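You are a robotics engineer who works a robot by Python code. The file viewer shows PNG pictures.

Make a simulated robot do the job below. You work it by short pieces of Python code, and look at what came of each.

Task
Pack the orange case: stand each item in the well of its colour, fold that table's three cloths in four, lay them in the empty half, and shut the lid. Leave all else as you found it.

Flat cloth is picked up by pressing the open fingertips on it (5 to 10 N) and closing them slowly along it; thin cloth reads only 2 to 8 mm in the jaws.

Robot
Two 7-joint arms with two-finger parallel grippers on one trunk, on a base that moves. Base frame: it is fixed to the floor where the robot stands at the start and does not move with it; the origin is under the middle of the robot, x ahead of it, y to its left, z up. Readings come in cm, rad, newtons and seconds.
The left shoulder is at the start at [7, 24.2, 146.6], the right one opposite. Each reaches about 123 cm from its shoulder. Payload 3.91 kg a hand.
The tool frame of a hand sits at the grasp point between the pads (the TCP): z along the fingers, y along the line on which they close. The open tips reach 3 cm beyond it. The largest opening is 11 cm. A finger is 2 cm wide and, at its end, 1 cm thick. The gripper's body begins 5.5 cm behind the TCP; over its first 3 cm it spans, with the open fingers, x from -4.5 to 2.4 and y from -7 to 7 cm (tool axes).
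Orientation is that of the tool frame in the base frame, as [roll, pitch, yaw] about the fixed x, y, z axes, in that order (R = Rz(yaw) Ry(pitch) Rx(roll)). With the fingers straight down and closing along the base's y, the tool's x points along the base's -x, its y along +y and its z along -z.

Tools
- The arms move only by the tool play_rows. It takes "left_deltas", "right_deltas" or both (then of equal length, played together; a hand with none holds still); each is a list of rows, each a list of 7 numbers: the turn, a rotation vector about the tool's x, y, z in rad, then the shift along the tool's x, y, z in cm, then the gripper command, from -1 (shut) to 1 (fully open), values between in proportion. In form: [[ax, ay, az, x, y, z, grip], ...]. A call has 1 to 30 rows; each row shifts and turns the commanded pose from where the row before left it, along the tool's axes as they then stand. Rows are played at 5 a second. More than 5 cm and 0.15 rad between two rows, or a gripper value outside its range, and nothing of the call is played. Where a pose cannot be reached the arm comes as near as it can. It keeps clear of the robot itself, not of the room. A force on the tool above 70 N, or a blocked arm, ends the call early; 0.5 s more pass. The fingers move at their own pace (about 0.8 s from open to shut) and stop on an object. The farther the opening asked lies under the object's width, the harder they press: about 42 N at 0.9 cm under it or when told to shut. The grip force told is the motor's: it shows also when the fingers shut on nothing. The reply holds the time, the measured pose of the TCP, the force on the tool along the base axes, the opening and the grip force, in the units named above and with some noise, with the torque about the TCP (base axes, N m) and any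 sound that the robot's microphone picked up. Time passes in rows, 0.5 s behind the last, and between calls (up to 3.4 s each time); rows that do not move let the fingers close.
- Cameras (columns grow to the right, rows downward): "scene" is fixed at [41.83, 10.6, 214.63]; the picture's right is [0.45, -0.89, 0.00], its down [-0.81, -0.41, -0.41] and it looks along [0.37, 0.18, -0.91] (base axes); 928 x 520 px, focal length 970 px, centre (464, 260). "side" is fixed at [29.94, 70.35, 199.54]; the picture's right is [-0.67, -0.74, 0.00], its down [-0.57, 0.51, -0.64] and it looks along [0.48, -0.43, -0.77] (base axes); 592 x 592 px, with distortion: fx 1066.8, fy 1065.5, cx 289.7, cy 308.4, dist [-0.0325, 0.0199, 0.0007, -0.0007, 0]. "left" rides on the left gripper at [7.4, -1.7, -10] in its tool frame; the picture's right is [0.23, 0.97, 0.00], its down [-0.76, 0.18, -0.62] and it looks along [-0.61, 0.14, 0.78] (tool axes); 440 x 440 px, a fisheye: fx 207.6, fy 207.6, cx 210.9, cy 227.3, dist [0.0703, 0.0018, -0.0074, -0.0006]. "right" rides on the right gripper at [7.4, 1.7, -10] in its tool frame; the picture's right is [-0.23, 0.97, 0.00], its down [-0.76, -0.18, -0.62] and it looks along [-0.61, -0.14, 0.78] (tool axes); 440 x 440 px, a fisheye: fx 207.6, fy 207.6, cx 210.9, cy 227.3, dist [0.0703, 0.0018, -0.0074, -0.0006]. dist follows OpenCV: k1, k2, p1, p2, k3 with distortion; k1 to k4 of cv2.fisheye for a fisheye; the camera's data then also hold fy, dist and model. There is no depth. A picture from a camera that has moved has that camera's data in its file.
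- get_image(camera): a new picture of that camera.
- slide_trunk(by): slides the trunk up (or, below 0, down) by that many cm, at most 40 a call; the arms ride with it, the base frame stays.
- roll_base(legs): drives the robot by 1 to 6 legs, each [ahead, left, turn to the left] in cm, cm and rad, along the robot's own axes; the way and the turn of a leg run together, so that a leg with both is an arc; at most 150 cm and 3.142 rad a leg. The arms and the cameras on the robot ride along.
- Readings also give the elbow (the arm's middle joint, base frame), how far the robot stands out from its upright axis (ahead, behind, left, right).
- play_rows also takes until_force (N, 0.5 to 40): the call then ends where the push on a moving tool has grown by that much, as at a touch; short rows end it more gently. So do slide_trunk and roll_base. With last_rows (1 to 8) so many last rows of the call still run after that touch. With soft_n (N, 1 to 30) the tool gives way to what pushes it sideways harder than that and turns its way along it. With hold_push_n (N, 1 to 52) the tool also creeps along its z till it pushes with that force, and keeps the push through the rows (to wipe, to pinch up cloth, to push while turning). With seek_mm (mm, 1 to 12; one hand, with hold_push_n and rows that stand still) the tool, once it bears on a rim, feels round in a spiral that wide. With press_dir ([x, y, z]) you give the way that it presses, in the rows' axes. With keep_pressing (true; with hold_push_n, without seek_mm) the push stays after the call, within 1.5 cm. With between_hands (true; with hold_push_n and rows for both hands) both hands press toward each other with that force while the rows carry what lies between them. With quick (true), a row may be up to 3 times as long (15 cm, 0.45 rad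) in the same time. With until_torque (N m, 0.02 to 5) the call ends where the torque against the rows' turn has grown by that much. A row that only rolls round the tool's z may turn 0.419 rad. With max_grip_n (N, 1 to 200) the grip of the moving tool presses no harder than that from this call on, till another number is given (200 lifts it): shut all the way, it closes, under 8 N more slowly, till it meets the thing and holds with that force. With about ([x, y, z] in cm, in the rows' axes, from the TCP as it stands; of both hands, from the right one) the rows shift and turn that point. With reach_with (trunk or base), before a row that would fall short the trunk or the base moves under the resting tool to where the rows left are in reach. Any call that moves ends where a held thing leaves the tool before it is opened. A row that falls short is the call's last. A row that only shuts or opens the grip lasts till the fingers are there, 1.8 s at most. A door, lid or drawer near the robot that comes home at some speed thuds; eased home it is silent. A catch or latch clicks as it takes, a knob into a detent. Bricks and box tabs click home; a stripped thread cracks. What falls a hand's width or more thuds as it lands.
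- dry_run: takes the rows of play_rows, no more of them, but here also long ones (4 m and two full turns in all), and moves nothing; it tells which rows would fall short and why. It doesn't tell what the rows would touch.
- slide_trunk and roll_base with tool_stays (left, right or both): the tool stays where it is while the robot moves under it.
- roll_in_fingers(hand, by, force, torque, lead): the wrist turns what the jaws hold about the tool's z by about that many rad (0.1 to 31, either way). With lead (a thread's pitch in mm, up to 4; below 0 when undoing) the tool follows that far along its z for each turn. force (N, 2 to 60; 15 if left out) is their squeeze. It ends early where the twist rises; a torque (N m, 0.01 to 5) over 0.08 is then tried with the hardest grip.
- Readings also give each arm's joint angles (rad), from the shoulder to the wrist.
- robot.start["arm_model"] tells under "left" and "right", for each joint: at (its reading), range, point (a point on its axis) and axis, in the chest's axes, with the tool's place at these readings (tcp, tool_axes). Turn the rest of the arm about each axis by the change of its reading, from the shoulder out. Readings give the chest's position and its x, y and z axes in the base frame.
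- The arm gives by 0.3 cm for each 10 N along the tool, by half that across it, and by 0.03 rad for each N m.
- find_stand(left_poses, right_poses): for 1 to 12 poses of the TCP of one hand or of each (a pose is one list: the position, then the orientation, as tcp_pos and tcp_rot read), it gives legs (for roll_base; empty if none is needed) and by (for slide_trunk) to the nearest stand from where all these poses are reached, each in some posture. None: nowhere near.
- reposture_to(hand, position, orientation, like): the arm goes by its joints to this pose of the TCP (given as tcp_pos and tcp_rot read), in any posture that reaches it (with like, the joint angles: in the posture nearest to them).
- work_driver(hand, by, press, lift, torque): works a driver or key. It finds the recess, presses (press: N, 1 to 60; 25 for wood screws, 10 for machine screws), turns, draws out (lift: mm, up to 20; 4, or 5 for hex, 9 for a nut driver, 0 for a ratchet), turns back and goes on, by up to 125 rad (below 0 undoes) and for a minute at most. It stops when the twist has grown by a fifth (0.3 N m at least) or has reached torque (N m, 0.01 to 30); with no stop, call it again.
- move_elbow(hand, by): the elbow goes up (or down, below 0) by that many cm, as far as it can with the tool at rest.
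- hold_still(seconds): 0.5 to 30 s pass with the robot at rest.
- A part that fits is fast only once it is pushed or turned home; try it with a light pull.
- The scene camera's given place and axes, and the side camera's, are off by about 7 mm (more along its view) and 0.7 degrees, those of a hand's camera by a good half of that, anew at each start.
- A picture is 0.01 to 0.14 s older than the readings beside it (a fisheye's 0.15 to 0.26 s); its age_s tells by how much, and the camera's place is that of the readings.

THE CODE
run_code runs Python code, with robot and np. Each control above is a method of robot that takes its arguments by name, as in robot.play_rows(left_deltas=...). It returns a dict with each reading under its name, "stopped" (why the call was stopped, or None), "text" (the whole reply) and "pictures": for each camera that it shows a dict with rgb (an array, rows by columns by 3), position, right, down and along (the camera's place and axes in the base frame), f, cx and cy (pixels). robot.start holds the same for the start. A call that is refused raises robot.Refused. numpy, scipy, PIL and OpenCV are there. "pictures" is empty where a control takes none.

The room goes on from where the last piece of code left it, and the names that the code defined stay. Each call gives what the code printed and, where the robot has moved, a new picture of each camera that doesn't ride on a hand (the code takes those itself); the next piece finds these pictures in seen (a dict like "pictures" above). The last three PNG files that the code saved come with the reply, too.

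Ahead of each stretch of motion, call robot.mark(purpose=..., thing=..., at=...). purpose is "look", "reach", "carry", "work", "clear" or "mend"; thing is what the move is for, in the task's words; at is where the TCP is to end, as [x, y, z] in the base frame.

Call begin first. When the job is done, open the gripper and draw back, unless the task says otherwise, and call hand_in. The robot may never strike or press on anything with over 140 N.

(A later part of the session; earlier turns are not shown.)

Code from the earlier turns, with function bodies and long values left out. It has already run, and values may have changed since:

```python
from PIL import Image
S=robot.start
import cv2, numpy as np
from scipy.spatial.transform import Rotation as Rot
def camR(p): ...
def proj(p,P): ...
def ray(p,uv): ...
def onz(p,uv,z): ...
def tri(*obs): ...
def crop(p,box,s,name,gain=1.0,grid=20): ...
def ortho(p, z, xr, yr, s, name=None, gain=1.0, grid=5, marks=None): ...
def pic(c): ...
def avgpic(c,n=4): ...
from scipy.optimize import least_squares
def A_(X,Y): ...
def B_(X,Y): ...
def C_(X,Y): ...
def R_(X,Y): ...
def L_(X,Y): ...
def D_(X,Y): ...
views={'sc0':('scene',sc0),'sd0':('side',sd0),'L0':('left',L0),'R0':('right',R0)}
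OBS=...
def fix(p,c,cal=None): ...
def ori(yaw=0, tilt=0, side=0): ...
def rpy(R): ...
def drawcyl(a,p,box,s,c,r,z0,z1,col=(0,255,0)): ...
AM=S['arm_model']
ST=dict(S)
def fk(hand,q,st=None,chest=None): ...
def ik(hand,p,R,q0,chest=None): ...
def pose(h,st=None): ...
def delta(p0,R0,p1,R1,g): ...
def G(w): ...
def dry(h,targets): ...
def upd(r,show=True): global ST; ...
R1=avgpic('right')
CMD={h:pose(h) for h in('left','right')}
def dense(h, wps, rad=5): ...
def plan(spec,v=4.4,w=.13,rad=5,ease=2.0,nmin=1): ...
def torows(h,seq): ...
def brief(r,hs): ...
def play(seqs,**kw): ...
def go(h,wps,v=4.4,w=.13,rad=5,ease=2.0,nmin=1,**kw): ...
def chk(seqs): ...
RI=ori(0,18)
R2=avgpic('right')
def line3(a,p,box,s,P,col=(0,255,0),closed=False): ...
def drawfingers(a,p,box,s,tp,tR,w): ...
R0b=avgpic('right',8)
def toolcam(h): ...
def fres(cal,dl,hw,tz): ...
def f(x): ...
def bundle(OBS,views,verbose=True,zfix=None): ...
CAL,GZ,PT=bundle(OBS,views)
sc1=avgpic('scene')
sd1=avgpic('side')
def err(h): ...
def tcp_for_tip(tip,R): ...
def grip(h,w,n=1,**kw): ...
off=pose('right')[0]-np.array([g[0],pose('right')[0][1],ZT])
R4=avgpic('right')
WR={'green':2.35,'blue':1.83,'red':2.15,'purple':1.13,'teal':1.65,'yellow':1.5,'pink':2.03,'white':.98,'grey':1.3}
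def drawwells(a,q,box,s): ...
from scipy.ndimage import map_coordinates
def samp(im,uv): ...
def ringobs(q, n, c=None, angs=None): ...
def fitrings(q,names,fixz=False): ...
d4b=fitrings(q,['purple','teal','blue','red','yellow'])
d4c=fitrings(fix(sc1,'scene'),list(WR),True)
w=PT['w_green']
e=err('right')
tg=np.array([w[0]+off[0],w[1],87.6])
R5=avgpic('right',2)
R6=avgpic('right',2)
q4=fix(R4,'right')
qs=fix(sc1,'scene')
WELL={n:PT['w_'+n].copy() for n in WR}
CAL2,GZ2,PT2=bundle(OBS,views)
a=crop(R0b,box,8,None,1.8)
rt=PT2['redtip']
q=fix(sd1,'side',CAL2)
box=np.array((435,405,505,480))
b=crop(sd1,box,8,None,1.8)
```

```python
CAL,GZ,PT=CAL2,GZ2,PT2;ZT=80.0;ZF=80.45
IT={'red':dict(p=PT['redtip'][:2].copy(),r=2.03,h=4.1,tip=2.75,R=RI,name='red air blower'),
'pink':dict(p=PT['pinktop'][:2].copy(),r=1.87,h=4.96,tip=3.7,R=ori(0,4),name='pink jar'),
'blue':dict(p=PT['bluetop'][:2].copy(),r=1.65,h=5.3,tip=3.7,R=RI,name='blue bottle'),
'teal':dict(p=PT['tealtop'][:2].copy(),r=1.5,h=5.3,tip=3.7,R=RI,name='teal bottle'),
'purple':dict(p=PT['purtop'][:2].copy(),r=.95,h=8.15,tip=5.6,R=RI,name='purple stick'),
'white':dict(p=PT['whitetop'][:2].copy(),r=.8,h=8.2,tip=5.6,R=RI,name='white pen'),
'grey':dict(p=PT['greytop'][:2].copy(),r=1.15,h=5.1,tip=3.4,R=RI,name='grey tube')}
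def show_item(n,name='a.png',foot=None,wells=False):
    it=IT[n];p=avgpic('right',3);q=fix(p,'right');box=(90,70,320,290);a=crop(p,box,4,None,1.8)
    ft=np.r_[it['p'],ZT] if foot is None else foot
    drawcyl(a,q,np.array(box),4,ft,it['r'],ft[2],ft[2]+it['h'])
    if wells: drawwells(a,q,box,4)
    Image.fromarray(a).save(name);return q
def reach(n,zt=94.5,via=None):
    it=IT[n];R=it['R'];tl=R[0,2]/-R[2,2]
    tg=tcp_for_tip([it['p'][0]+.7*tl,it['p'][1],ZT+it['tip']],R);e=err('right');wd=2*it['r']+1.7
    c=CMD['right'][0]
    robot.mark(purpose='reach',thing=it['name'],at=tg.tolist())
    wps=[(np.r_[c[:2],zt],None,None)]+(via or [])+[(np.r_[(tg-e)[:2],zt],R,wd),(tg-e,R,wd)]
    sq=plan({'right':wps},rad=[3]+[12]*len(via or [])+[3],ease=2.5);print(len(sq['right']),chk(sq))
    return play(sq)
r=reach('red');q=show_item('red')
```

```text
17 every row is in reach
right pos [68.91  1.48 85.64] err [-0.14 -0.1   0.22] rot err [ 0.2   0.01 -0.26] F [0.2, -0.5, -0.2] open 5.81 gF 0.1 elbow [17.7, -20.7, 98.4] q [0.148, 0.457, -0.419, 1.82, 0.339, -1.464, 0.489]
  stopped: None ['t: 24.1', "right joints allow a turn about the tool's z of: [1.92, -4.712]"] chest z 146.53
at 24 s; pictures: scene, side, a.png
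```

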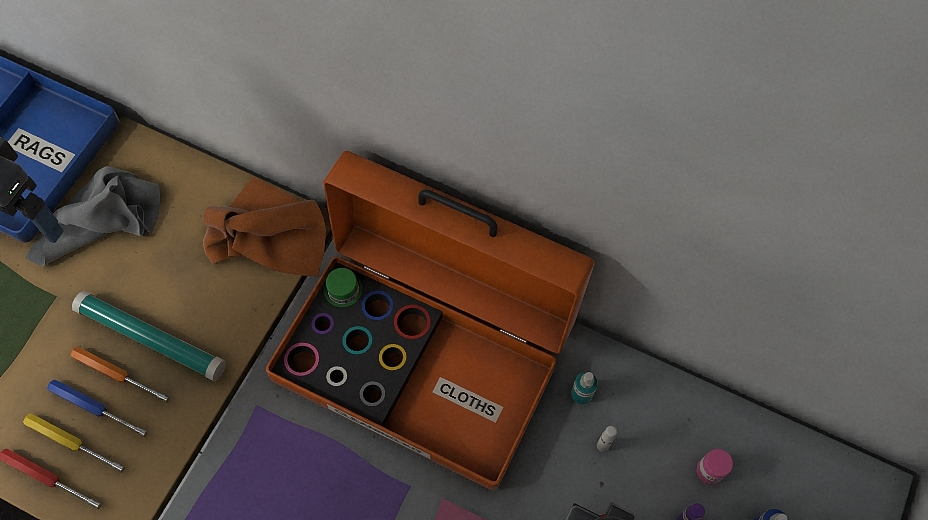

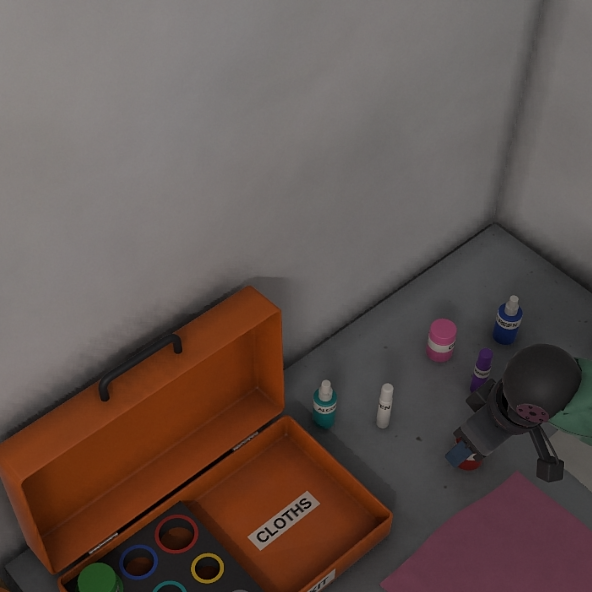

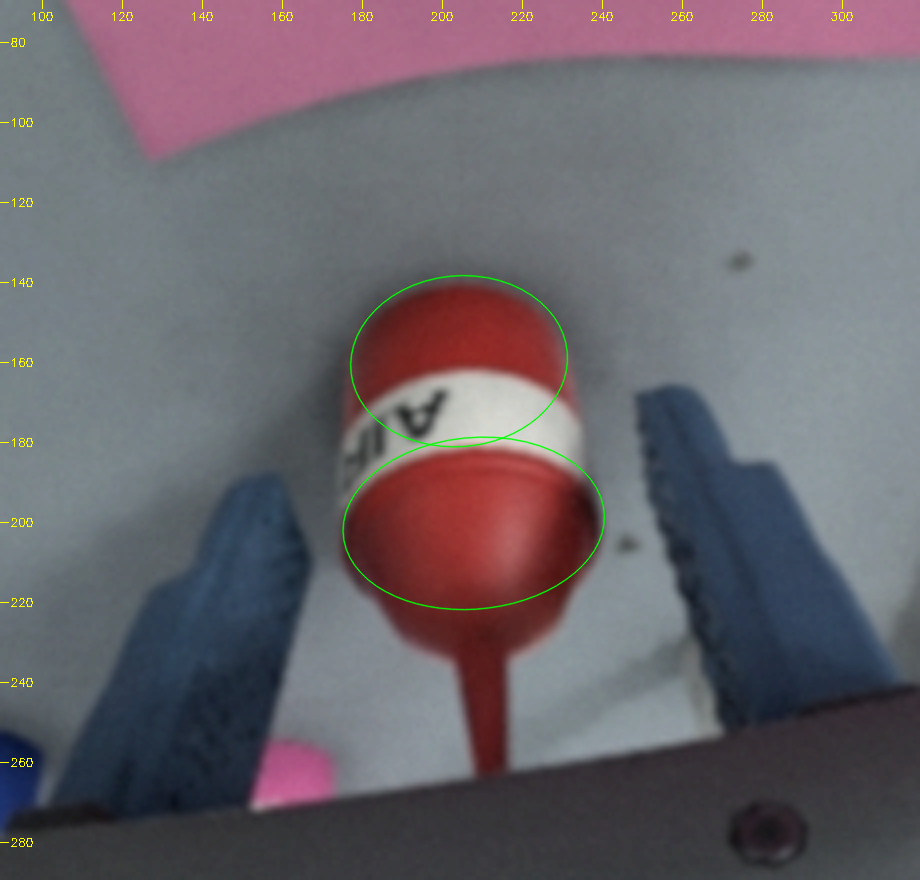

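```python
def carry(n,dx=0,zfoot=90.3,force=12,via=None,hover=1.0):
    it=IT[n];R=it['R']
    grip('right',0,max_grip_n=force)
    p=pose('right')[0];it['off']=p-np.array([it['p'][0]+dx,p[1],ZT]);off=it['off']
    w=WELL[n];e=err('right');hov=np.array([w[0],w[1],82.85+hover])+off-e;zt=zfoot+off[2]
    c=CMD['right'][0]
    wps=[(np.r_[c[:2],zt],None,None)]+[(np.r_[v[:2],zt],R,0) for v in via or []]+[(np.r_[hov[:2],zt],R,0),(hov,R,0)]
    sq=plan({'right':wps},rad=[2.5]+[12]*len(via or [])+[2.5],ease=2.5);print(len(sq['right']),chk(sq))
    robot.mark(purpose='carry',thing=it['name'],at=(np.array([w[0],w[1],ZF])+off).tolist())
    r=play(sq)
    q=show_item(n,'a.png',pose('right')[0]-off,True)
    return q
def setdown(n,d=(0,0),zfoot=None,extra=.9):
    it=IT[n];w=WELL[n];e=err('right')
    tg=np.array([w[0]+d[0],w[1]+d[1],ZF if zfoot is None else zfoot])+it['off']-e
    mid=np.r_[tg[:2],CMD['right'][0][2]-.5]
    r=go('right',[(mid,it['R'],0),(tg,it['R'],0)],v=.8,ease=1,rad=.3,until_force=3.5)
    print('foot',pose('right')[0]-it['off'])
    return r
def letgo(n,extra=.8):
    it=IT[n];robot.mark(purpose='clear',thing=it['name'],at=np.r_[pose('right')[0][:2],94.5].tolist())
    play({'right':[(CMD['right'][0],it['R'],ST['right_opening']+extra)]*2})
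    p=avgpic('right',2);crop(p,(70,40,340,280),3,'b.png',1.8)
q=carry('red',dx=.05,via=[(74,20)])
fitrings(q,['yellow','teal','blue','grey'])
```

```text
right pos [68.97  1.48 85.59] err [-0.08 -0.1   0.17] rot err [-0.02  0.01 -0.21] F [-0.1, -0.7, 0.5] open 3.95 gF 10.4 elbow [17.8, -20.6, 98.4] q [0.15, 0.456, -0.421, 1.817, 0.335, -1.466, 0.489]
  stopped: None ['t: 26.0', "right joints allow a turn about the tool's z of: [1.92, -4.712]"] chest z 146.53
15 every row is in reach
right pos [83.9  37.98 89.47] err [-0.08 -0.12  0.2 ] rot err [-0.02  0.01 -0.21] F [-0.1, -0.6, -0.9] open 3.95 gF 10.4 elbow [37.9, 7.0, 102.31] q [0.555, -0.052, -0.681, 1.295, 0.108, -1.508, 0.674]
  stopped: None ['t: 30.0', "right joints allow a turn about the tool's z of: [0.873, -4.363]"] chest z 146.49
shift [-0.03 -0.04  0.18] {'yellow': (48, -0.02), 'teal': (48, 0.0), 'blue': (48, -0.01)} rms 0.01
at 30 s; pictures: scene, side, a.png
```

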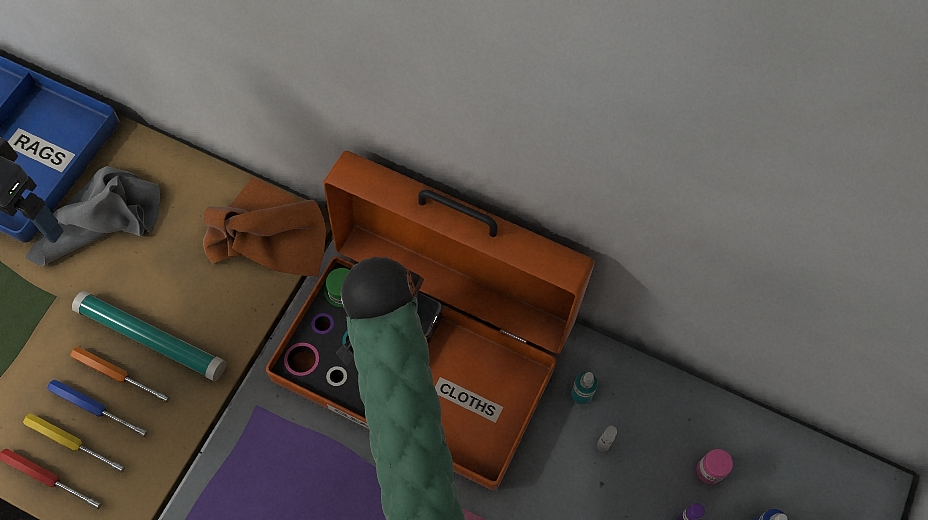

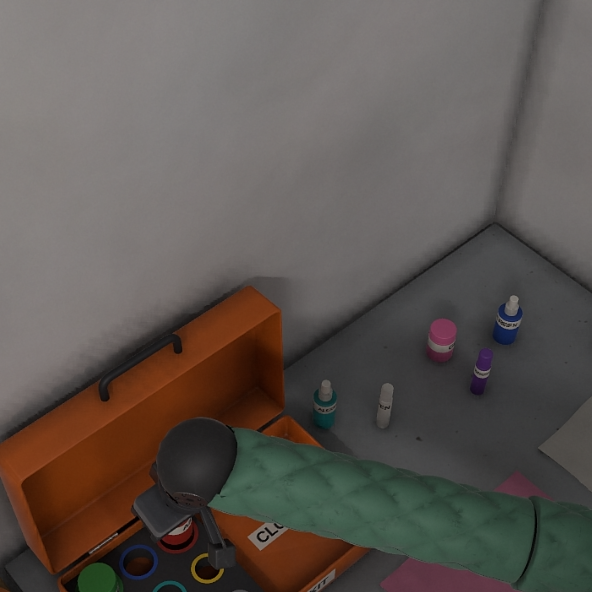

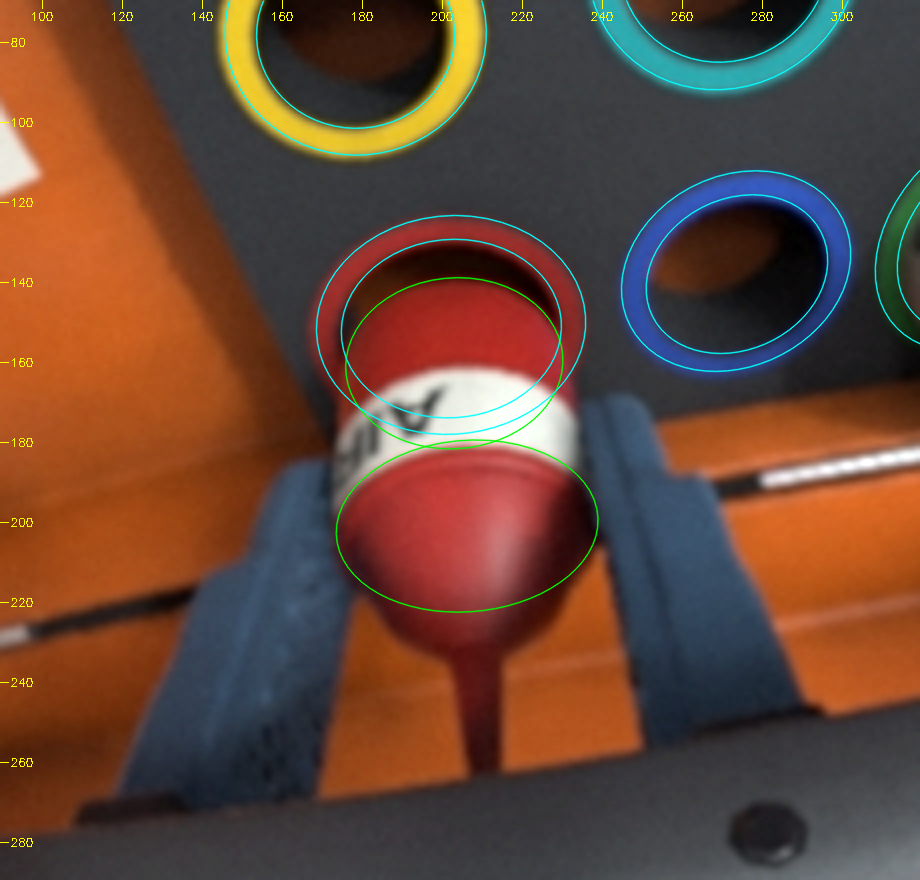

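```python
r=setdown('red',d=(-.03,-.03),zfoot=80.68)
if (pose('right')[0]-IT['red']['off'])[2]<81.2: letgo('red')
```

```text
right pos [83.83 37.94 86.36] err [-0.11 -0.14  0.29] rot err [-0.02  0.01 -0.21] F [0.1, -0.8, -0.5] open 3.95 gF 10.2 elbow [37.6, 6.9, 102.1] q [0.55, -0.049, -0.696, 1.244, 0.11, -1.45, 0.682]
  stopped: None ['t: 31.8', "right joints allow a turn about the tool's z of: [0.873, -4.363]"] chest z 146.52
foot [84.62 37.94 80.77]
right pos [83.85 37.99 86.29] err [-0.09 -0.09  0.22] rot err [-0.09  0.12 -0.23] F [0.3, -0.7, -0.5] open 4.76 gF 0.0 elbow [37.6, 7.0, 102.1] q [0.55, -0.051, -0.696, 1.241, 0.11, -1.449, 0.682]
  stopped: None ['t: 32.5', "right joints allow a turn about the tool's z of: [0.873, -4.363]"] chest z 146.52
at 33 s; pictures: scene, side, b.png
```

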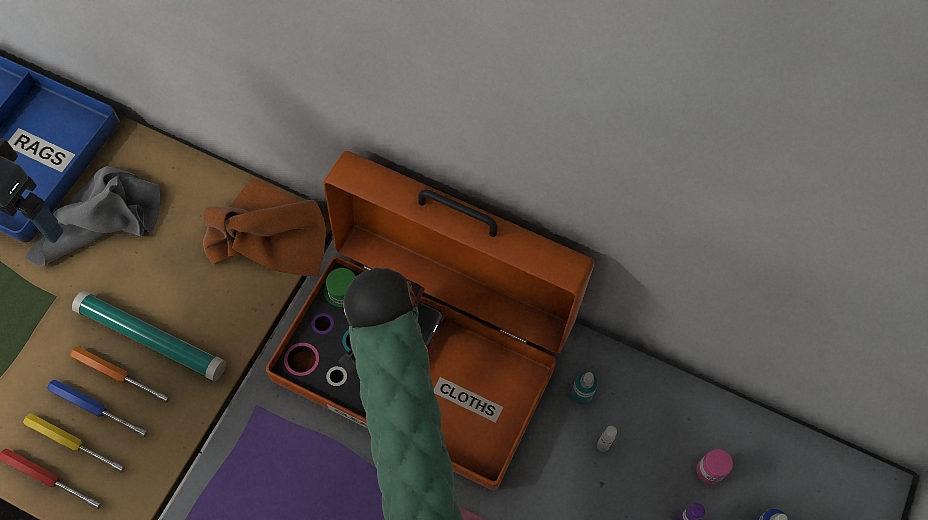

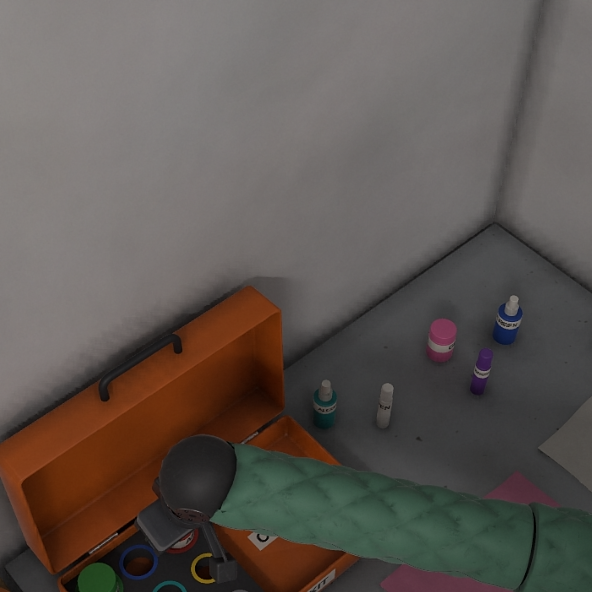

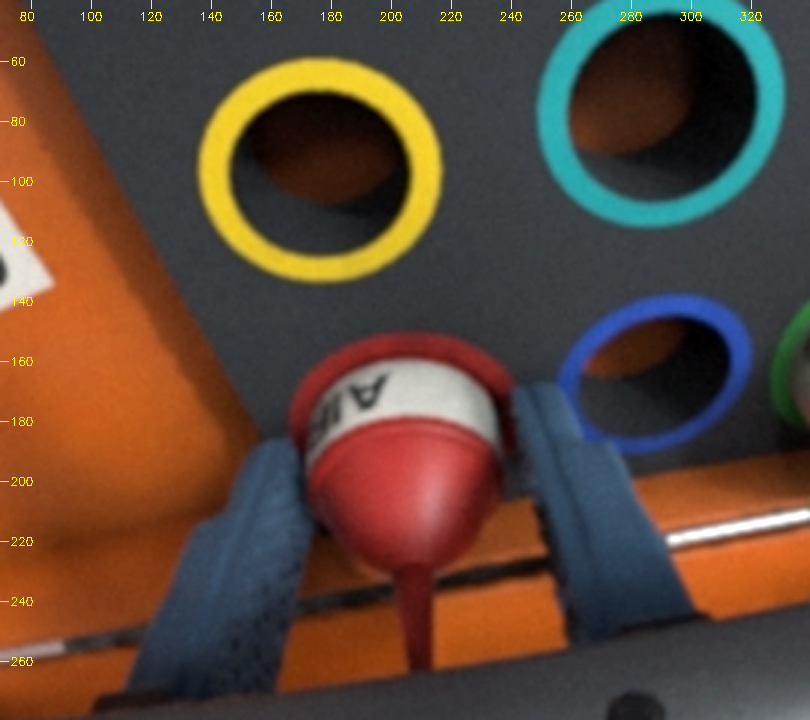

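```python
r=reach('blue');q=show_item('blue')
```

```text
19 every row is in reach
right pos [ 79.49 -17.74  86.52] err [-0.   -0.01  0.19] rot err [-0.09  0.12 -0.12] F [0.4, -0.6, 0.0] open 5.08 gF 0.0 elbow [23.6, -26.1, 103.2] q [0.286, 0.562, -0.274, 1.527, 0.539, -1.356, 0.216]
  stopped: None ['t: 37.3', "right joints allow a turn about the tool's z of: [3.316, -3.665]"] chest z 146.55
at 37 s; pictures: scene, side, a.png
```

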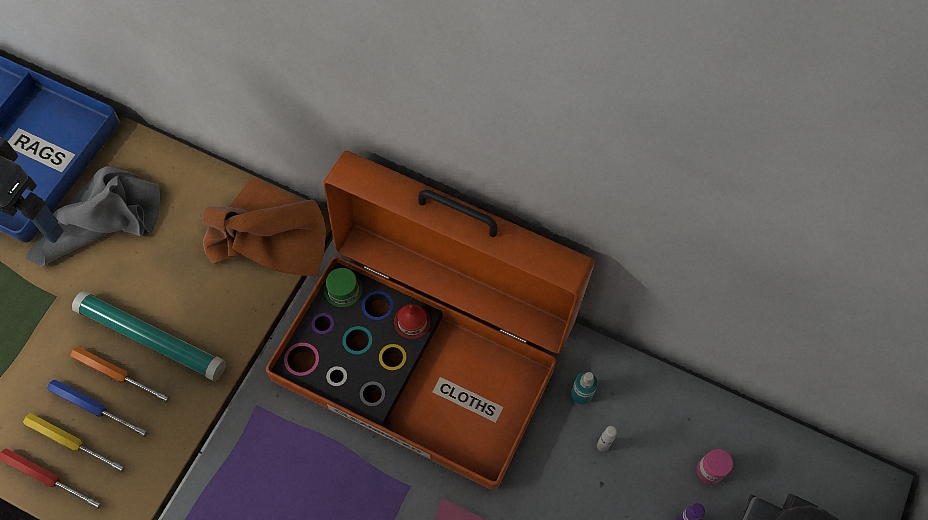

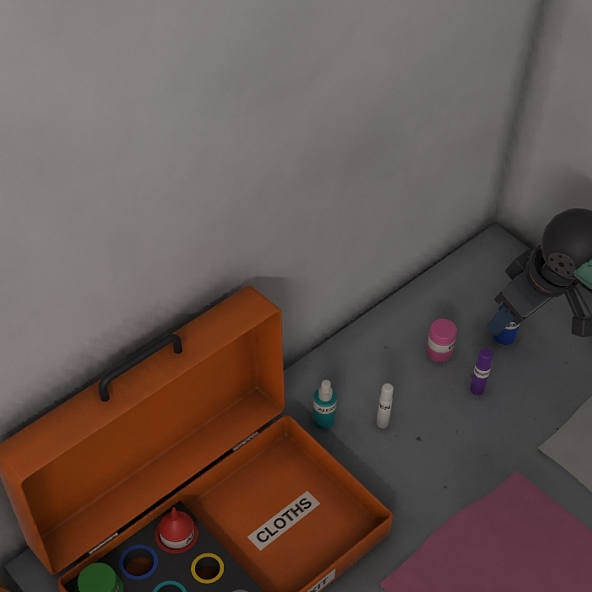

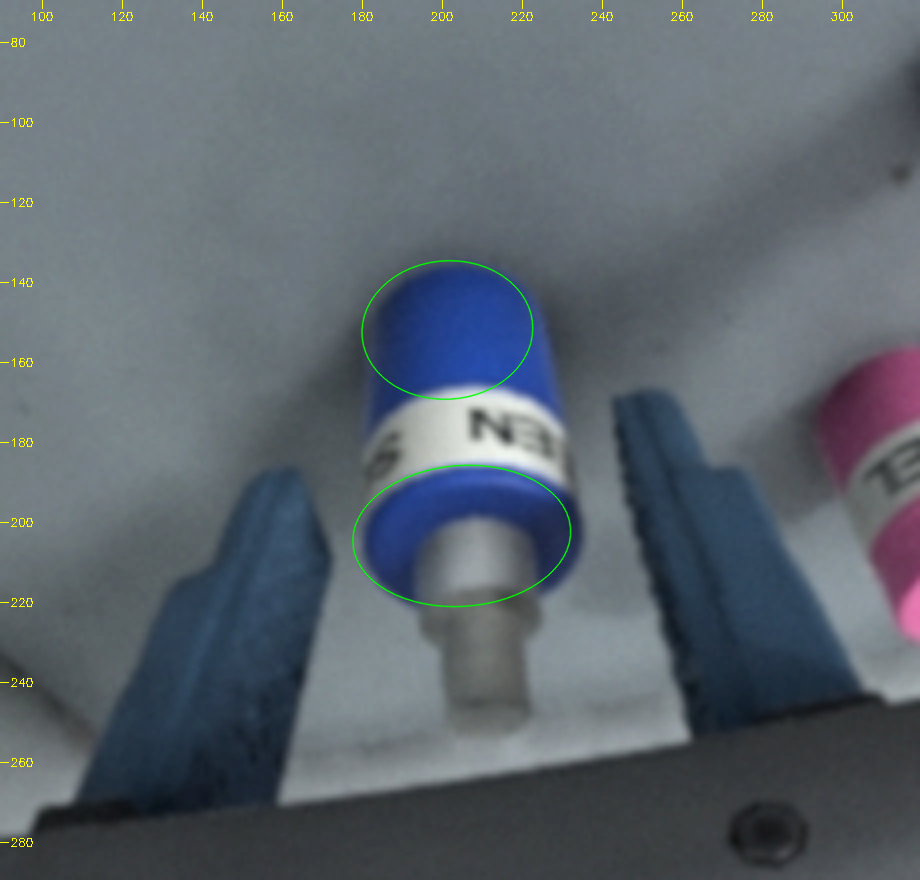

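```python
q=carry('blue',dx=.05)
d=fitrings(q,['yellow','teal','purple'])
```

```text
right pos [ 79.45 -17.77  86.6 ] err [-0.04 -0.04  0.27] rot err [-0.3   0.01 -0.19] F [0.1, -0.8, -0.2] open 3.33 gF 11.3 elbow [23.5, -26.2, 103.3] q [0.286, 0.564, -0.274, 1.531, 0.538, -1.358, 0.216]
  stopped: None ['t: 39.2', "right joints allow a turn about the tool's z of: [3.316, -3.665]"] chest z 146.55
20 every row is in reach
right pos [ 79.42 -17.19  93.59] err [ -4.59 -60.92   3.41] rot err [-0.3   0.12 -0.12] F [-0.1, -0.7, -1.0] open 3.33 gF 10.8 elbow [24.3, -27.5, 104.5] q [0.311, 0.592, -0.253, 1.632, 0.567, -1.473, 0.248]
  stopped: stopped in row 5 (right hand): the arm was blocked (forearm on something outside); the commanded pose is now the measured one ['t: 40.5', "right joints allow a turn about the tool's z of: [3.316, -3.665]", 'the right forearm leant on something, up to 44 N', 'hardest press of base, trunk or arm so far: 34 N', 'stops so far: 1', 'stopped in row 5 (right hand): the arm was blocked (forearm on something outside); the commanded pose is now the measured one'] chest z 146.55
shift [0. 0. 0.] {} rms 0.0
at 40 s; hardest press of base, trunk or arm so far: 34 N; pictures: scene, side, a.png
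```

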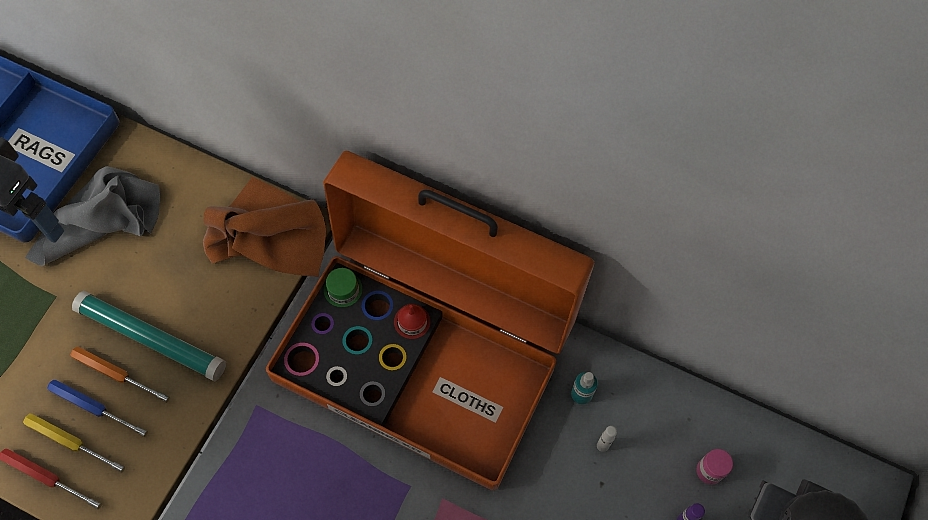

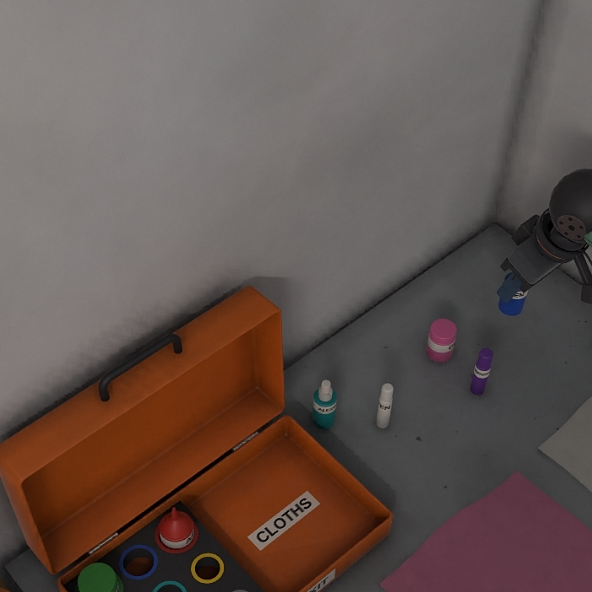

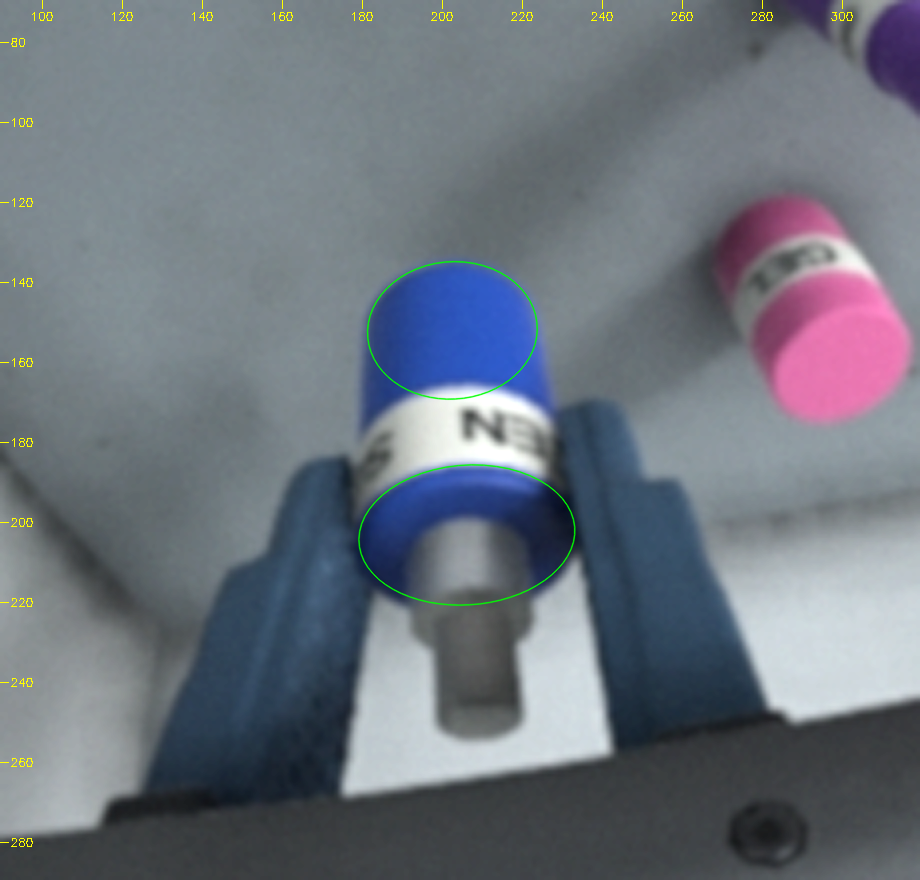

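```python
sc2=avgpic('scene');
print('wall/table corner',tri((fix(sd1,'side'),B_(657,62)),(fix(R1,'right'),(100.5,196))))
print('table corner',onz(fix(sc1,'scene'),C_(1122,408),ZT),onz(fix(sc1,'scene'),C_(1138,402),ZT),onz(fix(sc1,'scene'),C_(1085,535),ZT),onz(fix(sc1,'scene'),C_(1102,535),ZT))
print('edge',[onz(fix(R2,'right'),R_(*u),ZT) for u in[(30,250),(180,455),(350,660)]])
print('grey cloth corners',[onz(fix(R2,'right'),R_(*u),ZT) for u in[(176,357),(65,200),(923,161)]])
def elbow_circle(h):
    q=np.array(ST[h+'_joint angles']);p,R,pts=fk(h,q);out=[]
    for dq in np.arange(-.2,.85,.15):
        def f(x):
            a,B,_=fk(h,x);return np.r_[a-p,30*Rot.from_matrix(B@R.T).as_rotvec(),30*(x[2]-q[2]-dq)]
        x=least_squares(f,q).x;print(x,fk(h,x)[2][3])
elbow_circle('right')
```

```text
wall/table corner (array([ 95.88, -33.47,  80.72]), [0.06, 0.06])
table corner [ 96.05 -34.1   80.  ] [ 96.65 -34.69  80.  ] [ 89.66 -34.11  80.  ] [ 90.  -34.8  80. ]
edge [array([ 57.67, -34.21,  80.  ]), array([ 67.49, -34.34,  80.  ]), array([ 81.89, -34.93,  80.  ])]
grey cloth corners [array([ 63.95, -31.57,  80.  ]), array([ 57.11, -31.79,  80.  ]), array([64.44, -6.39, 80.  ])]
[ 0.38  0.74 -0.45  1.63  0.69 -1.37  0.38] [ 25.18 -33.38 109.65]
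[ 0.32  0.63 -0.3   1.63  0.6  -1.45  0.29] [ 24.36 -29.26 105.78]
[ 0.29  0.51 -0.15  1.63  0.49 -1.52  0.17] [ 24.   -23.95 102.1 ]
[ 0.28  0.36 -0.    1.63  0.36 -1.58  0.03] [ 24.31 -17.5   99.07]
[ 0.29  0.22  0.15  1.63  0.21 -1.63 -0.13] [ 25.42 -10.28  97.17]
[ 0.32  0.07  0.3   1.63  0.06 -1.65 -0.29] [27.33 -2.92 96.68]
[ 0.38 -0.07  0.45  1.63 -0.09 -1.65 -0.45] [29.83  3.96 97.62]
[ 0.45 -0.19  0.6   1.63 -0.23 -1.63 -0.6 ] [32.68  9.94 99.72]
at 40 s; hardest press of base, trunk or arm so far: 34 N; pictures: none, as the robot has not moved
```

```python
robot.mark(purpose='mend',thing='right elbow off the side wall',at=pose('right')[0].tolist())
r=upd(robot.move_elbow(hand='right',by=-6),False);CMD['right']=(pose('right')[0],RI);brief(r,['right'])
```

```text
right pos [ 79.39 -17.22  93.6 ] err [0. 0. 0.] rot err [-0.02  0.12 -0.03] F [0.2, -0.8, -0.8] open 3.33 gF 10.9 elbow [24.6, -15.9, 98.5] q [0.278, 0.332, 0.031, 1.634, 0.335, -1.599, -0.005]
  stopped: None ['t: 41.8', 'the right forearm leant on something, up to 15 N', 'hardest press of base, trunk or arm so far: 34 N', 'stops so far: 1'] chest z 146.54
at 42 s; hardest press of base, trunk or arm so far: 34 N; pictures: scene, side
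```

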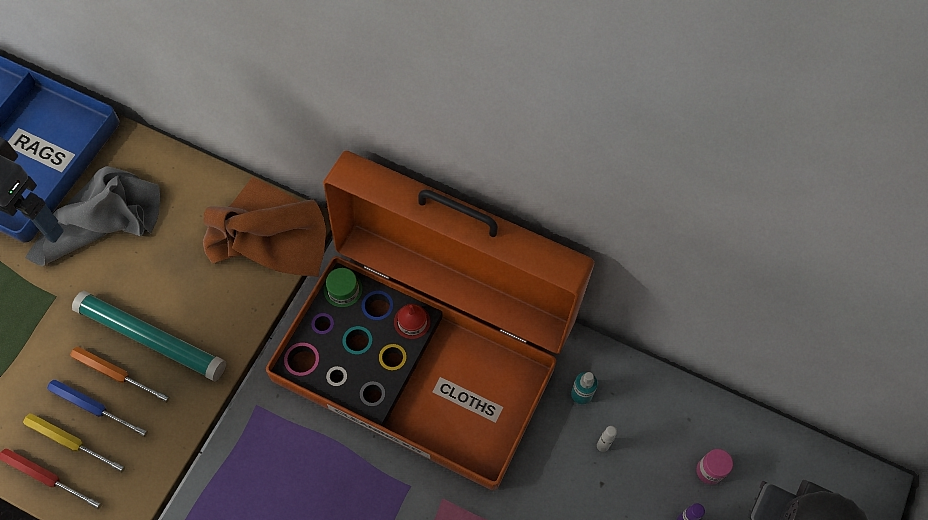

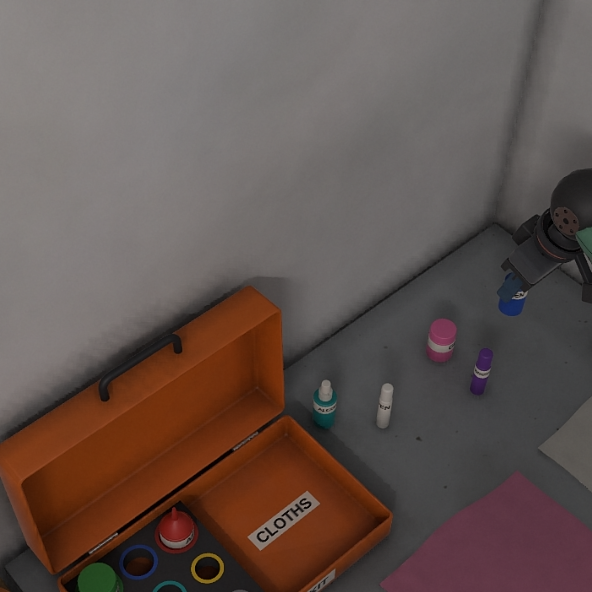

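```python
def carry2(n,zfoot=90.3,via=None,hover=1.0):
    it=IT[n];R=it['R'];off=it['off']
    w=WELL[n];e=err('right');hov=np.array([w[0],w[1],82.9+hover])+off-e;zt=zfoot+off[2]
    c=CMD['right'][0]
    wps=[(np.r_[c[:2],zt],None,None)]+[(np.r_[v[:2],zt],R,0) for v in via or []]+[(np.r_[hov[:2],zt],R,0),(hov,R,0)]
    sq=plan({'right':wps},rad=[2.5]+[12]*len(via or [])+[2.5],ease=2.5);print(len(sq['right']),chk(sq))
    robot.mark(purpose='carry',thing=it['name'],at=(np.array([w[0],w[1],ZF])+off).tolist())
    r=play(sq)
    return show_item(n,'a.png',pose('right')[0]-off,True)
q=carry2('blue',zfoot=90.8)
d=fitrings(q,['yellow','teal','purple'])
```

```text
19 every row is in reach
right pos [83.9  43.58 90.39] err [-0.07 -0.1  -0.11] rot err [-0.09  0.12 -0.12] F [0.4, -0.7, -0.9] open 3.33 gF 11.0 elbow [36.5, 14.6, 102.9] q [0.534, -0.199, -0.574, 1.222, -0.045, -1.508, 0.609]
  stopped: None ['t: 46.7', "right joints allow a turn about the tool's z of: [0.0, -4.363]", 'hardest press of base, trunk or arm so far: 34 N', 'stops so far: 1'] chest z 146.48
shift [-0.05 -0.07  0.23] {'yellow': (48, -0.03), 'teal': (48, -0.01), 'purple': (48, 0.01)} rms 0.014
at 47 s; hardest press of base, trunk or arm so far: 34 N; pictures: scene, side, a.png
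```

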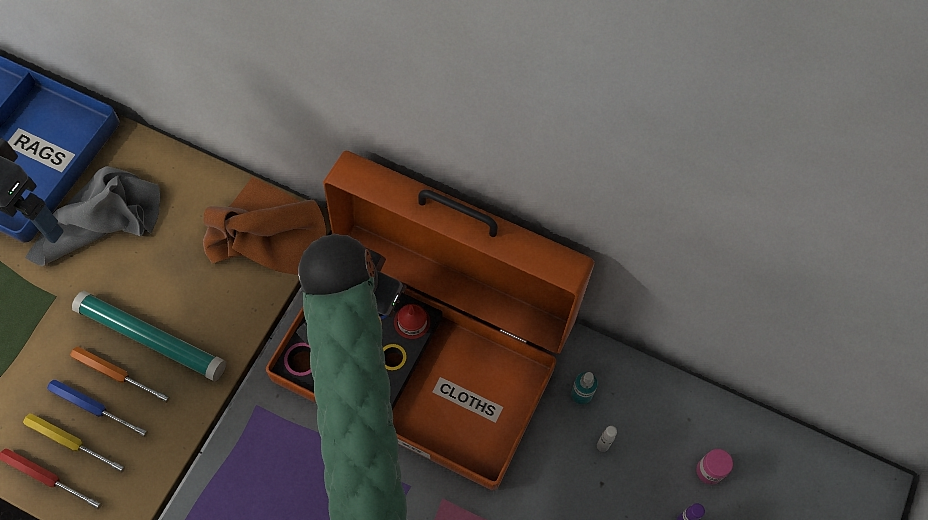

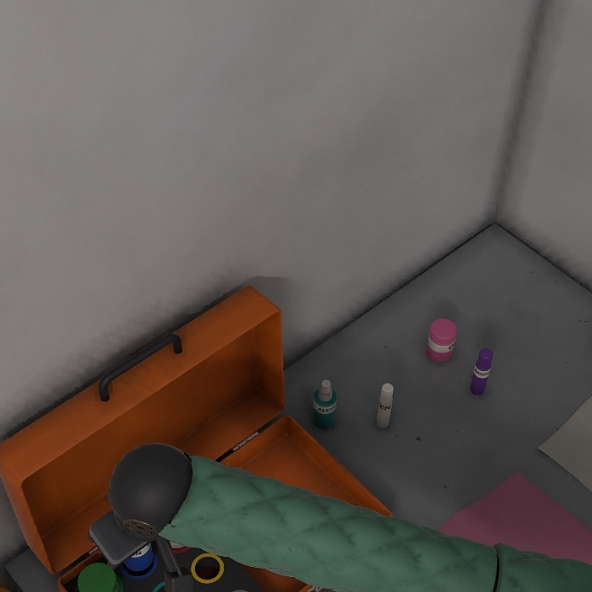

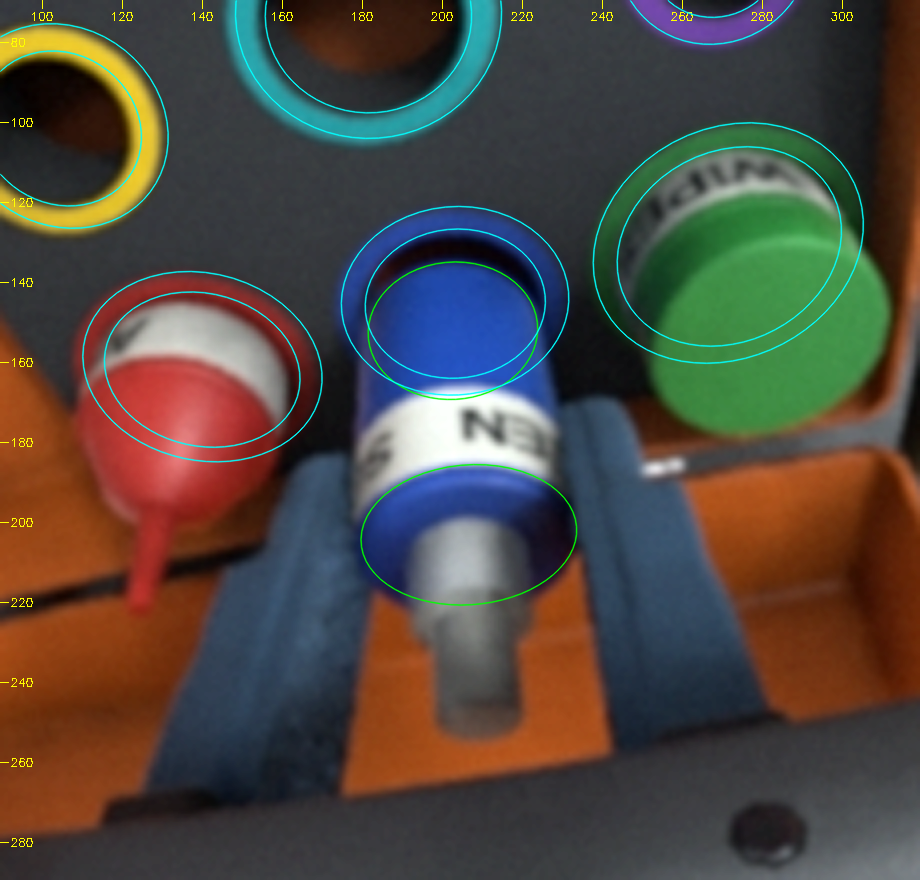

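```python
r=setdown('blue',d=(-.05,-.03),zfoot=80.45)
if (pose('right')[0]-IT['blue']['off'])[2]<81.0: letgo('blue',.7)
```

```text
right pos [83.96 43.68 87.09] err [-0.03 -0.07 -0.07] rot err [-0.09  0.12 -0.12] F [0.7, -1.5, 0.8] open 3.33 gF 11.1 elbow [36.2, 14.7, 102.7] q [0.527, -0.202, -0.576, 1.162, -0.052, -1.445, 0.616]
  stopped: None ['t: 48.4', "right joints allow a turn about the tool's z of: [0.0, -4.363]", 'hardest press of base, trunk or arm so far: 34 N', 'stops so far: 1'] chest z 146.48
foot [84.66 43.68 80.49]
right pos [83.95 43.67 87.1 ] err [-0.04 -0.08 -0.06] rot err [-0.2   0.12 -0.09] F [-0.1, -0.9, 0.1] open 4.03 gF 0.2 elbow [36.2, 14.7, 102.7] q [0.527, -0.202, -0.576, 1.162, -0.052, -1.445, 0.616]
  stopped: None ['t: 49.2', "right joints allow a turn about the tool's z of: [0.0, -4.363]", 'hardest press of base, trunk or arm so far: 34 N', 'stops so far: 1'] chest z 146.48
at 49 s; hardest press of base, trunk or arm so far: 34 N; pictures: scene, side, b.png
```

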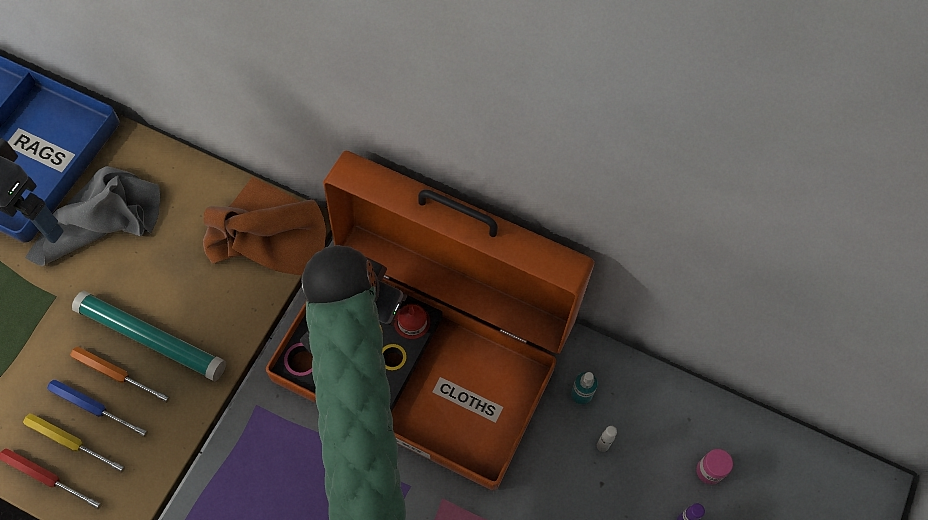

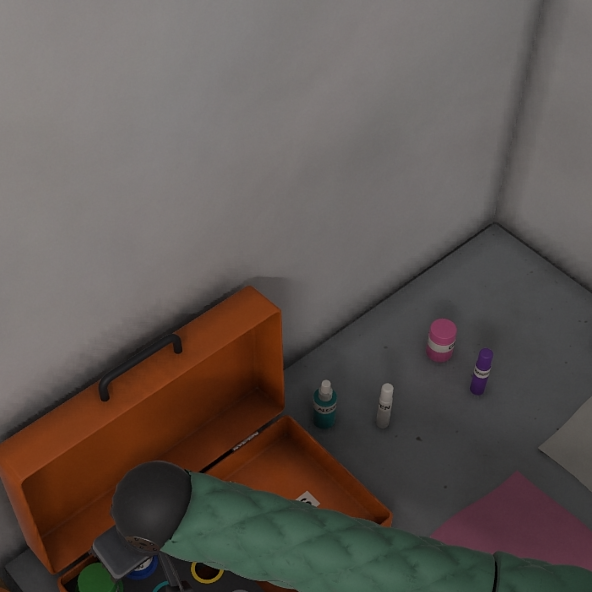

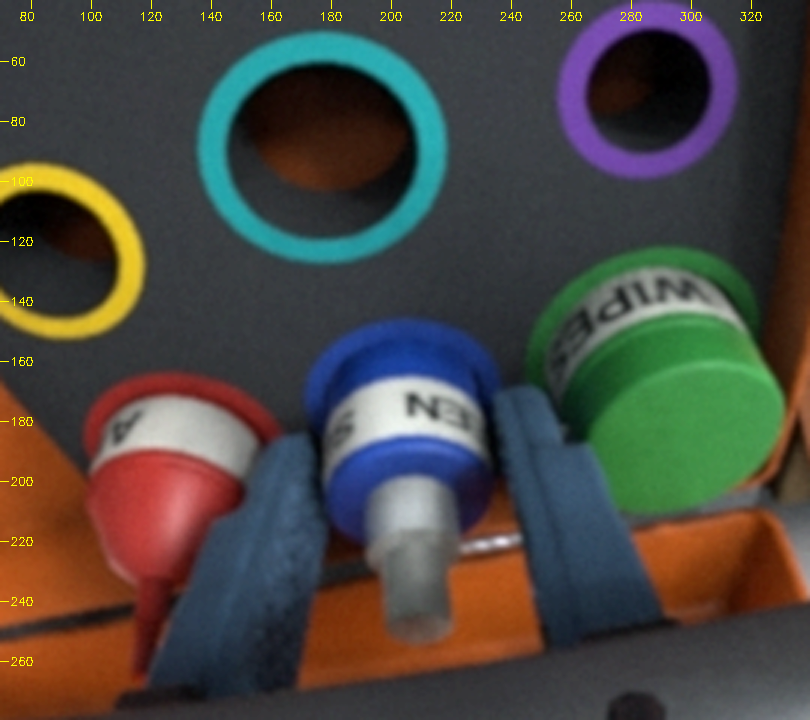

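```python
def jac(h,q,chest=None):
    m=AM[h];R=np.eye(3);t=np.zeros(3);ax=[];ps=[]
    for i in range(7):
        p=np.array(m['point'][i]);a=np.array(m['axis'][i]);ps.append(R@p+t);ax.append(R@a)
        Ri=Rot.from_rotvec(a*(q[i]-m['at'][i])).as_matrix();t=t+R@(p-Ri@p);R=R@Ri
    C=np.array(ST['chest axes']).T;c=np.array(ST['chest position'] if chest is None else chest)
    tp=R@np.array(m['tcp'])+t
    J=np.array([np.r_[C@np.cross(a,tp-p),C@a] for a,p in zip(ax,ps)]).T
    return C@tp+c,C@R@np.array(m['tool_axes']).T,J,[C@p+c for p in ps]
def simarm(h,q0,p0,R0,seq,k=0.0,qref=None,lim=0.0,chest=None,trace=False):
    q=np.array(q0,float);a,B,J,ps=jac(h,q,chest);dp=a-p0;dR=B@R0.T;tr=[]
    lo,hi=np.array(AM[h]['range']).T
    for p,R,*_ in seq:
        for it in range(3):
            a,B,J,ps=jac(h,q,chest);e=np.r_[p+dp-a,Rot.from_matrix(dR@R@B.T).as_rotvec()];Jp=np.linalg.pinv(J);dq=Jp@e
            if it==0:
                N=np.eye(7)-Jp@J;g=np.zeros(7)
                if qref is not None: g+=k*(qref-q)
                g+=lim*(np.maximum(0,lo+.35-q)-np.maximum(0,q-hi+.35))
                dq+=N@g
            q+=dq
        tr.append((q.copy(),jac(h,q,chest)[3]))
    return tr
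def mkseq(p0,R0,wps,**kw):
    sv=CMD['right'];CMD['right']=(np.array(p0,float),R0);s=plan({'right':wps},**kw)['right'];CMD['right']=sv;return s
def updown(a,b,zt,via=[]): return [((a[0],a[1],zt),RI)]+[((v[0],v[1],zt),RI) for v in via]+[((b[0],b[1],zt),RI),(b,RI)]
DATA=[((88.58,-9.11,105.69),ori(),[0.646,0.316,-0.185,1.412,0.401,-1.997,0.136],[((68.41,-17.45,93.16),RI)],[0.063,0.44,0.026,1.868,0.435,-1.595,0.101]),
((69.69,-17.55,86.58),RI,[0.061,0.417,-0.005,1.747,0.405,-1.473,0.075],updown((69.69,-17.55),(83.96,49.33,91.68),97.5,[(76,36)]),[0.634,-0.204,-0.73,1.133,0.063,-1.497,0.745]),
((84.02,49.36,87.78),RI,[0.623,-0.211,-0.731,1.063,0.054,-1.422,0.747],updown((84.02,49.36),(68.91,1.48,85.64),94.5),[0.148,0.457,-0.419,1.82,0.339,-1.464,0.489]),
((68.97,1.48,85.59),RI,[0.15,0.456,-0.421,1.817,0.335,-1.466,0.489],updown((68.97,1.48),(83.9,37.98,89.47),96,[(74,20)]),[0.555,-0.052,-0.681,1.295,0.108,-1.508,0.674]),
((83.85,37.99,86.29),RI,[0.55,-0.051,-0.696,1.241,0.11,-1.449,0.682],updown((83.85,37.99),(79.49,-17.74,86.52),94.5),[0.286,0.562,-0.274,1.527,0.539,-1.356,0.216]),
((79.39,-17.22,93.6),RI,[0.278,0.332,0.031,1.634,0.335,-1.599,-0.005],updown((79.39,-17.22),(83.9,43.58,90.39),97.4),[0.534,-0.199,-0.574,1.222,-0.045,-1.508,0.609])]
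SEQS=[mkseq(d[0],d[1],d[3]) for d in DATA]
qs=np.array(S['right_joint angles']);mid=np.array(AM['right']['range']).mean(1)
for nm,k,qr,lim in [('pinv',0,None,0),('start',.01,qs,0),('mid',.005,mid,0),('mid',.01,mid,0),('lim',0,None,.1)]:
    print(nm,k,lim,[round(simarm('right',d[2],np.array(d[0]),d[1],s,k,qr,lim)[-1][0][2]-d[4][2],3) for d,s in zip(DATA,SEQS)])
```

```text
pinv 0 0 [np.float64(0.009), np.float64(0.155), np.float64(0.012), np.float64(-0.012), np.float64(0.001), np.float64(0.096)]
start 0.01 0 [np.float64(0.01), np.float64(0.15), np.float64(0.033), np.float64(0.006), np.float64(0.031), np.float64(0.078)]
mid 0.005 0 [np.float64(0.002), np.float64(0.144), np.float64(0.016), np.float64(-0.012), np.float64(0.001), np.float64(0.083)]
mid 0.01 0 [np.float64(-0.004), np.float64(0.133), np.float64(0.019), np.float64(-0.011), np.float64(0.0), np.float64(0.071)]
lim 0 0.1 [np.float64(-0.004), np.float64(0.135), np.float64(0.0), np.float64(-0.014), np.float64(0.001), np.float64(0.077)]
at 49 s; hardest press of base, trunk or arm so far: 34 N; pictures: none, as the robot has not moved
```

```python
def predict(h,seq,q0=None,st=None,chest=None):
    p0,R0=st or CMD[h];tr=simarm(h,ST[h+'_joint angles'] if q0 is None else q0,p0,R0,seq,chest=chest)
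    el=np.array([t[1][3] for t in tr]);wr=np.array([t[1][5] for t in tr]);Q=np.array([t[0] for t in tr])
    lo,hi=np.array(AM[h]['range']).T
    return dict(el_ymin=el[:,1].min().round(1),el_zmin=el[:,2].min().round(1),wr_ymin=wr[:,1].min().round(1),el=el[-1],wr=wr[-1],q=Q[-1],margin=np.minimum(Q-lo,hi-Q).min().round(2))
c=CMD['right'][0]
for yaw,tilt in[(0,18),(-30,25),(-40,30),(-50,30),(-60,30),(-60,40)]:
    R=ori(yaw,tilt);tg=tcp_for_tip([69.54,-27.9,83.4],R)
    sq=plan({'right':[(np.r_[c[:2],94.5],),(np.r_[tg[:2],94.5],R),(tg,R),(np.r_[tg[:2],94.5],R)]},rad=3)
    body=[(tg+R@np.array([x,y,z]))[1] for x in(-4.5,2.4) for y in(-6,6) for z in(-5.5,-8.5)]
    print(yaw,tilt,predict('right',sq['right']),round(min(body),1))
```

```text
0 18 {'el_ymin': np.float64(-28.2), 'el_zmin': np.float64(96.8), 'wr_ymin': np.float64(-28.4), 'el': array([ 13.02, -28.15, 102.  ]), 'wr': array([ 61.81, -28.43, 113.25]), 'q': array([ 0.05,  0.58,  0.1 ,  1.79,  0.59, -1.54,  0.04]), 'margin': np.float64(0.2)} -33.9
-30 25 {'el_ymin': np.float64(-22.7), 'el_zmin': np.float64(95.9), 'wr_ymin': np.float64(-23.8), 'el': array([ 12.44, -22.67,  98.67]), 'wr': array([ 60.57, -23.78, 112.39]), 'q': array([ 0.04,  0.46,  0.13,  1.85,  0.27, -1.53,  0.51]), 'margin': np.float64(0.2)} -33.3
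-40 30 {'el_ymin': np.float64(-21.0), 'el_zmin': np.float64(95.6), 'wr_ymin': np.float64(-21.4), 'el': array([ 12.09, -21.04,  97.83]), 'wr': array([ 60.21, -21.35, 111.63]), 'q': array([ 0.03,  0.43,  0.11,  1.87,  0.12, -1.51,  0.68]), 'margin': np.float64(0.2)} -32.3
-50 30 {'el_ymin': np.float64(-18.9), 'el_zmin': np.float64(95.5), 'wr_ymin': np.float64(-20.0), 'el': array([ 13.69, -18.85,  97.05]), 'wr': array([ 61.57, -20.  , 111.64]), 'q': array([ 0.06,  0.39,  0.11,  1.85,  0.01, -1.58,  0.81]), 'margin': np.float64(0.2)} -31.5
-60 30 {'el_ymin': np.float64(-16.7), 'el_zmin': np.float64(95.3), 'wr_ymin': np.float64(-18.9), 'el': array([ 15.48, -16.74,  96.48]), 'wr': array([ 63.14, -18.9 , 111.65]), 'q': array([ 0.1 ,  0.35,  0.12,  1.83, -0.09, -1.65,  0.93]), 'margin': np.float64(0.2)} -30.6
-60 40 {'el_ymin': np.float64(-18.0), 'el_zmin': np.float64(95.3), 'wr_ymin': np.float64(-16.2), 'el': array([ 13.31, -17.97,  96.63]), 'wr': array([ 61.59, -16.18, 109.74]), 'q': array([ 0.05,  0.37,  0.05,  1.85, -0.22, -1.55,  1.02]), 'margin': np.float64(0.2)} -29.2
at 49 s; hardest press of base, trunk or arm so far: 34 N; pictures: none, as the robot has not moved
```

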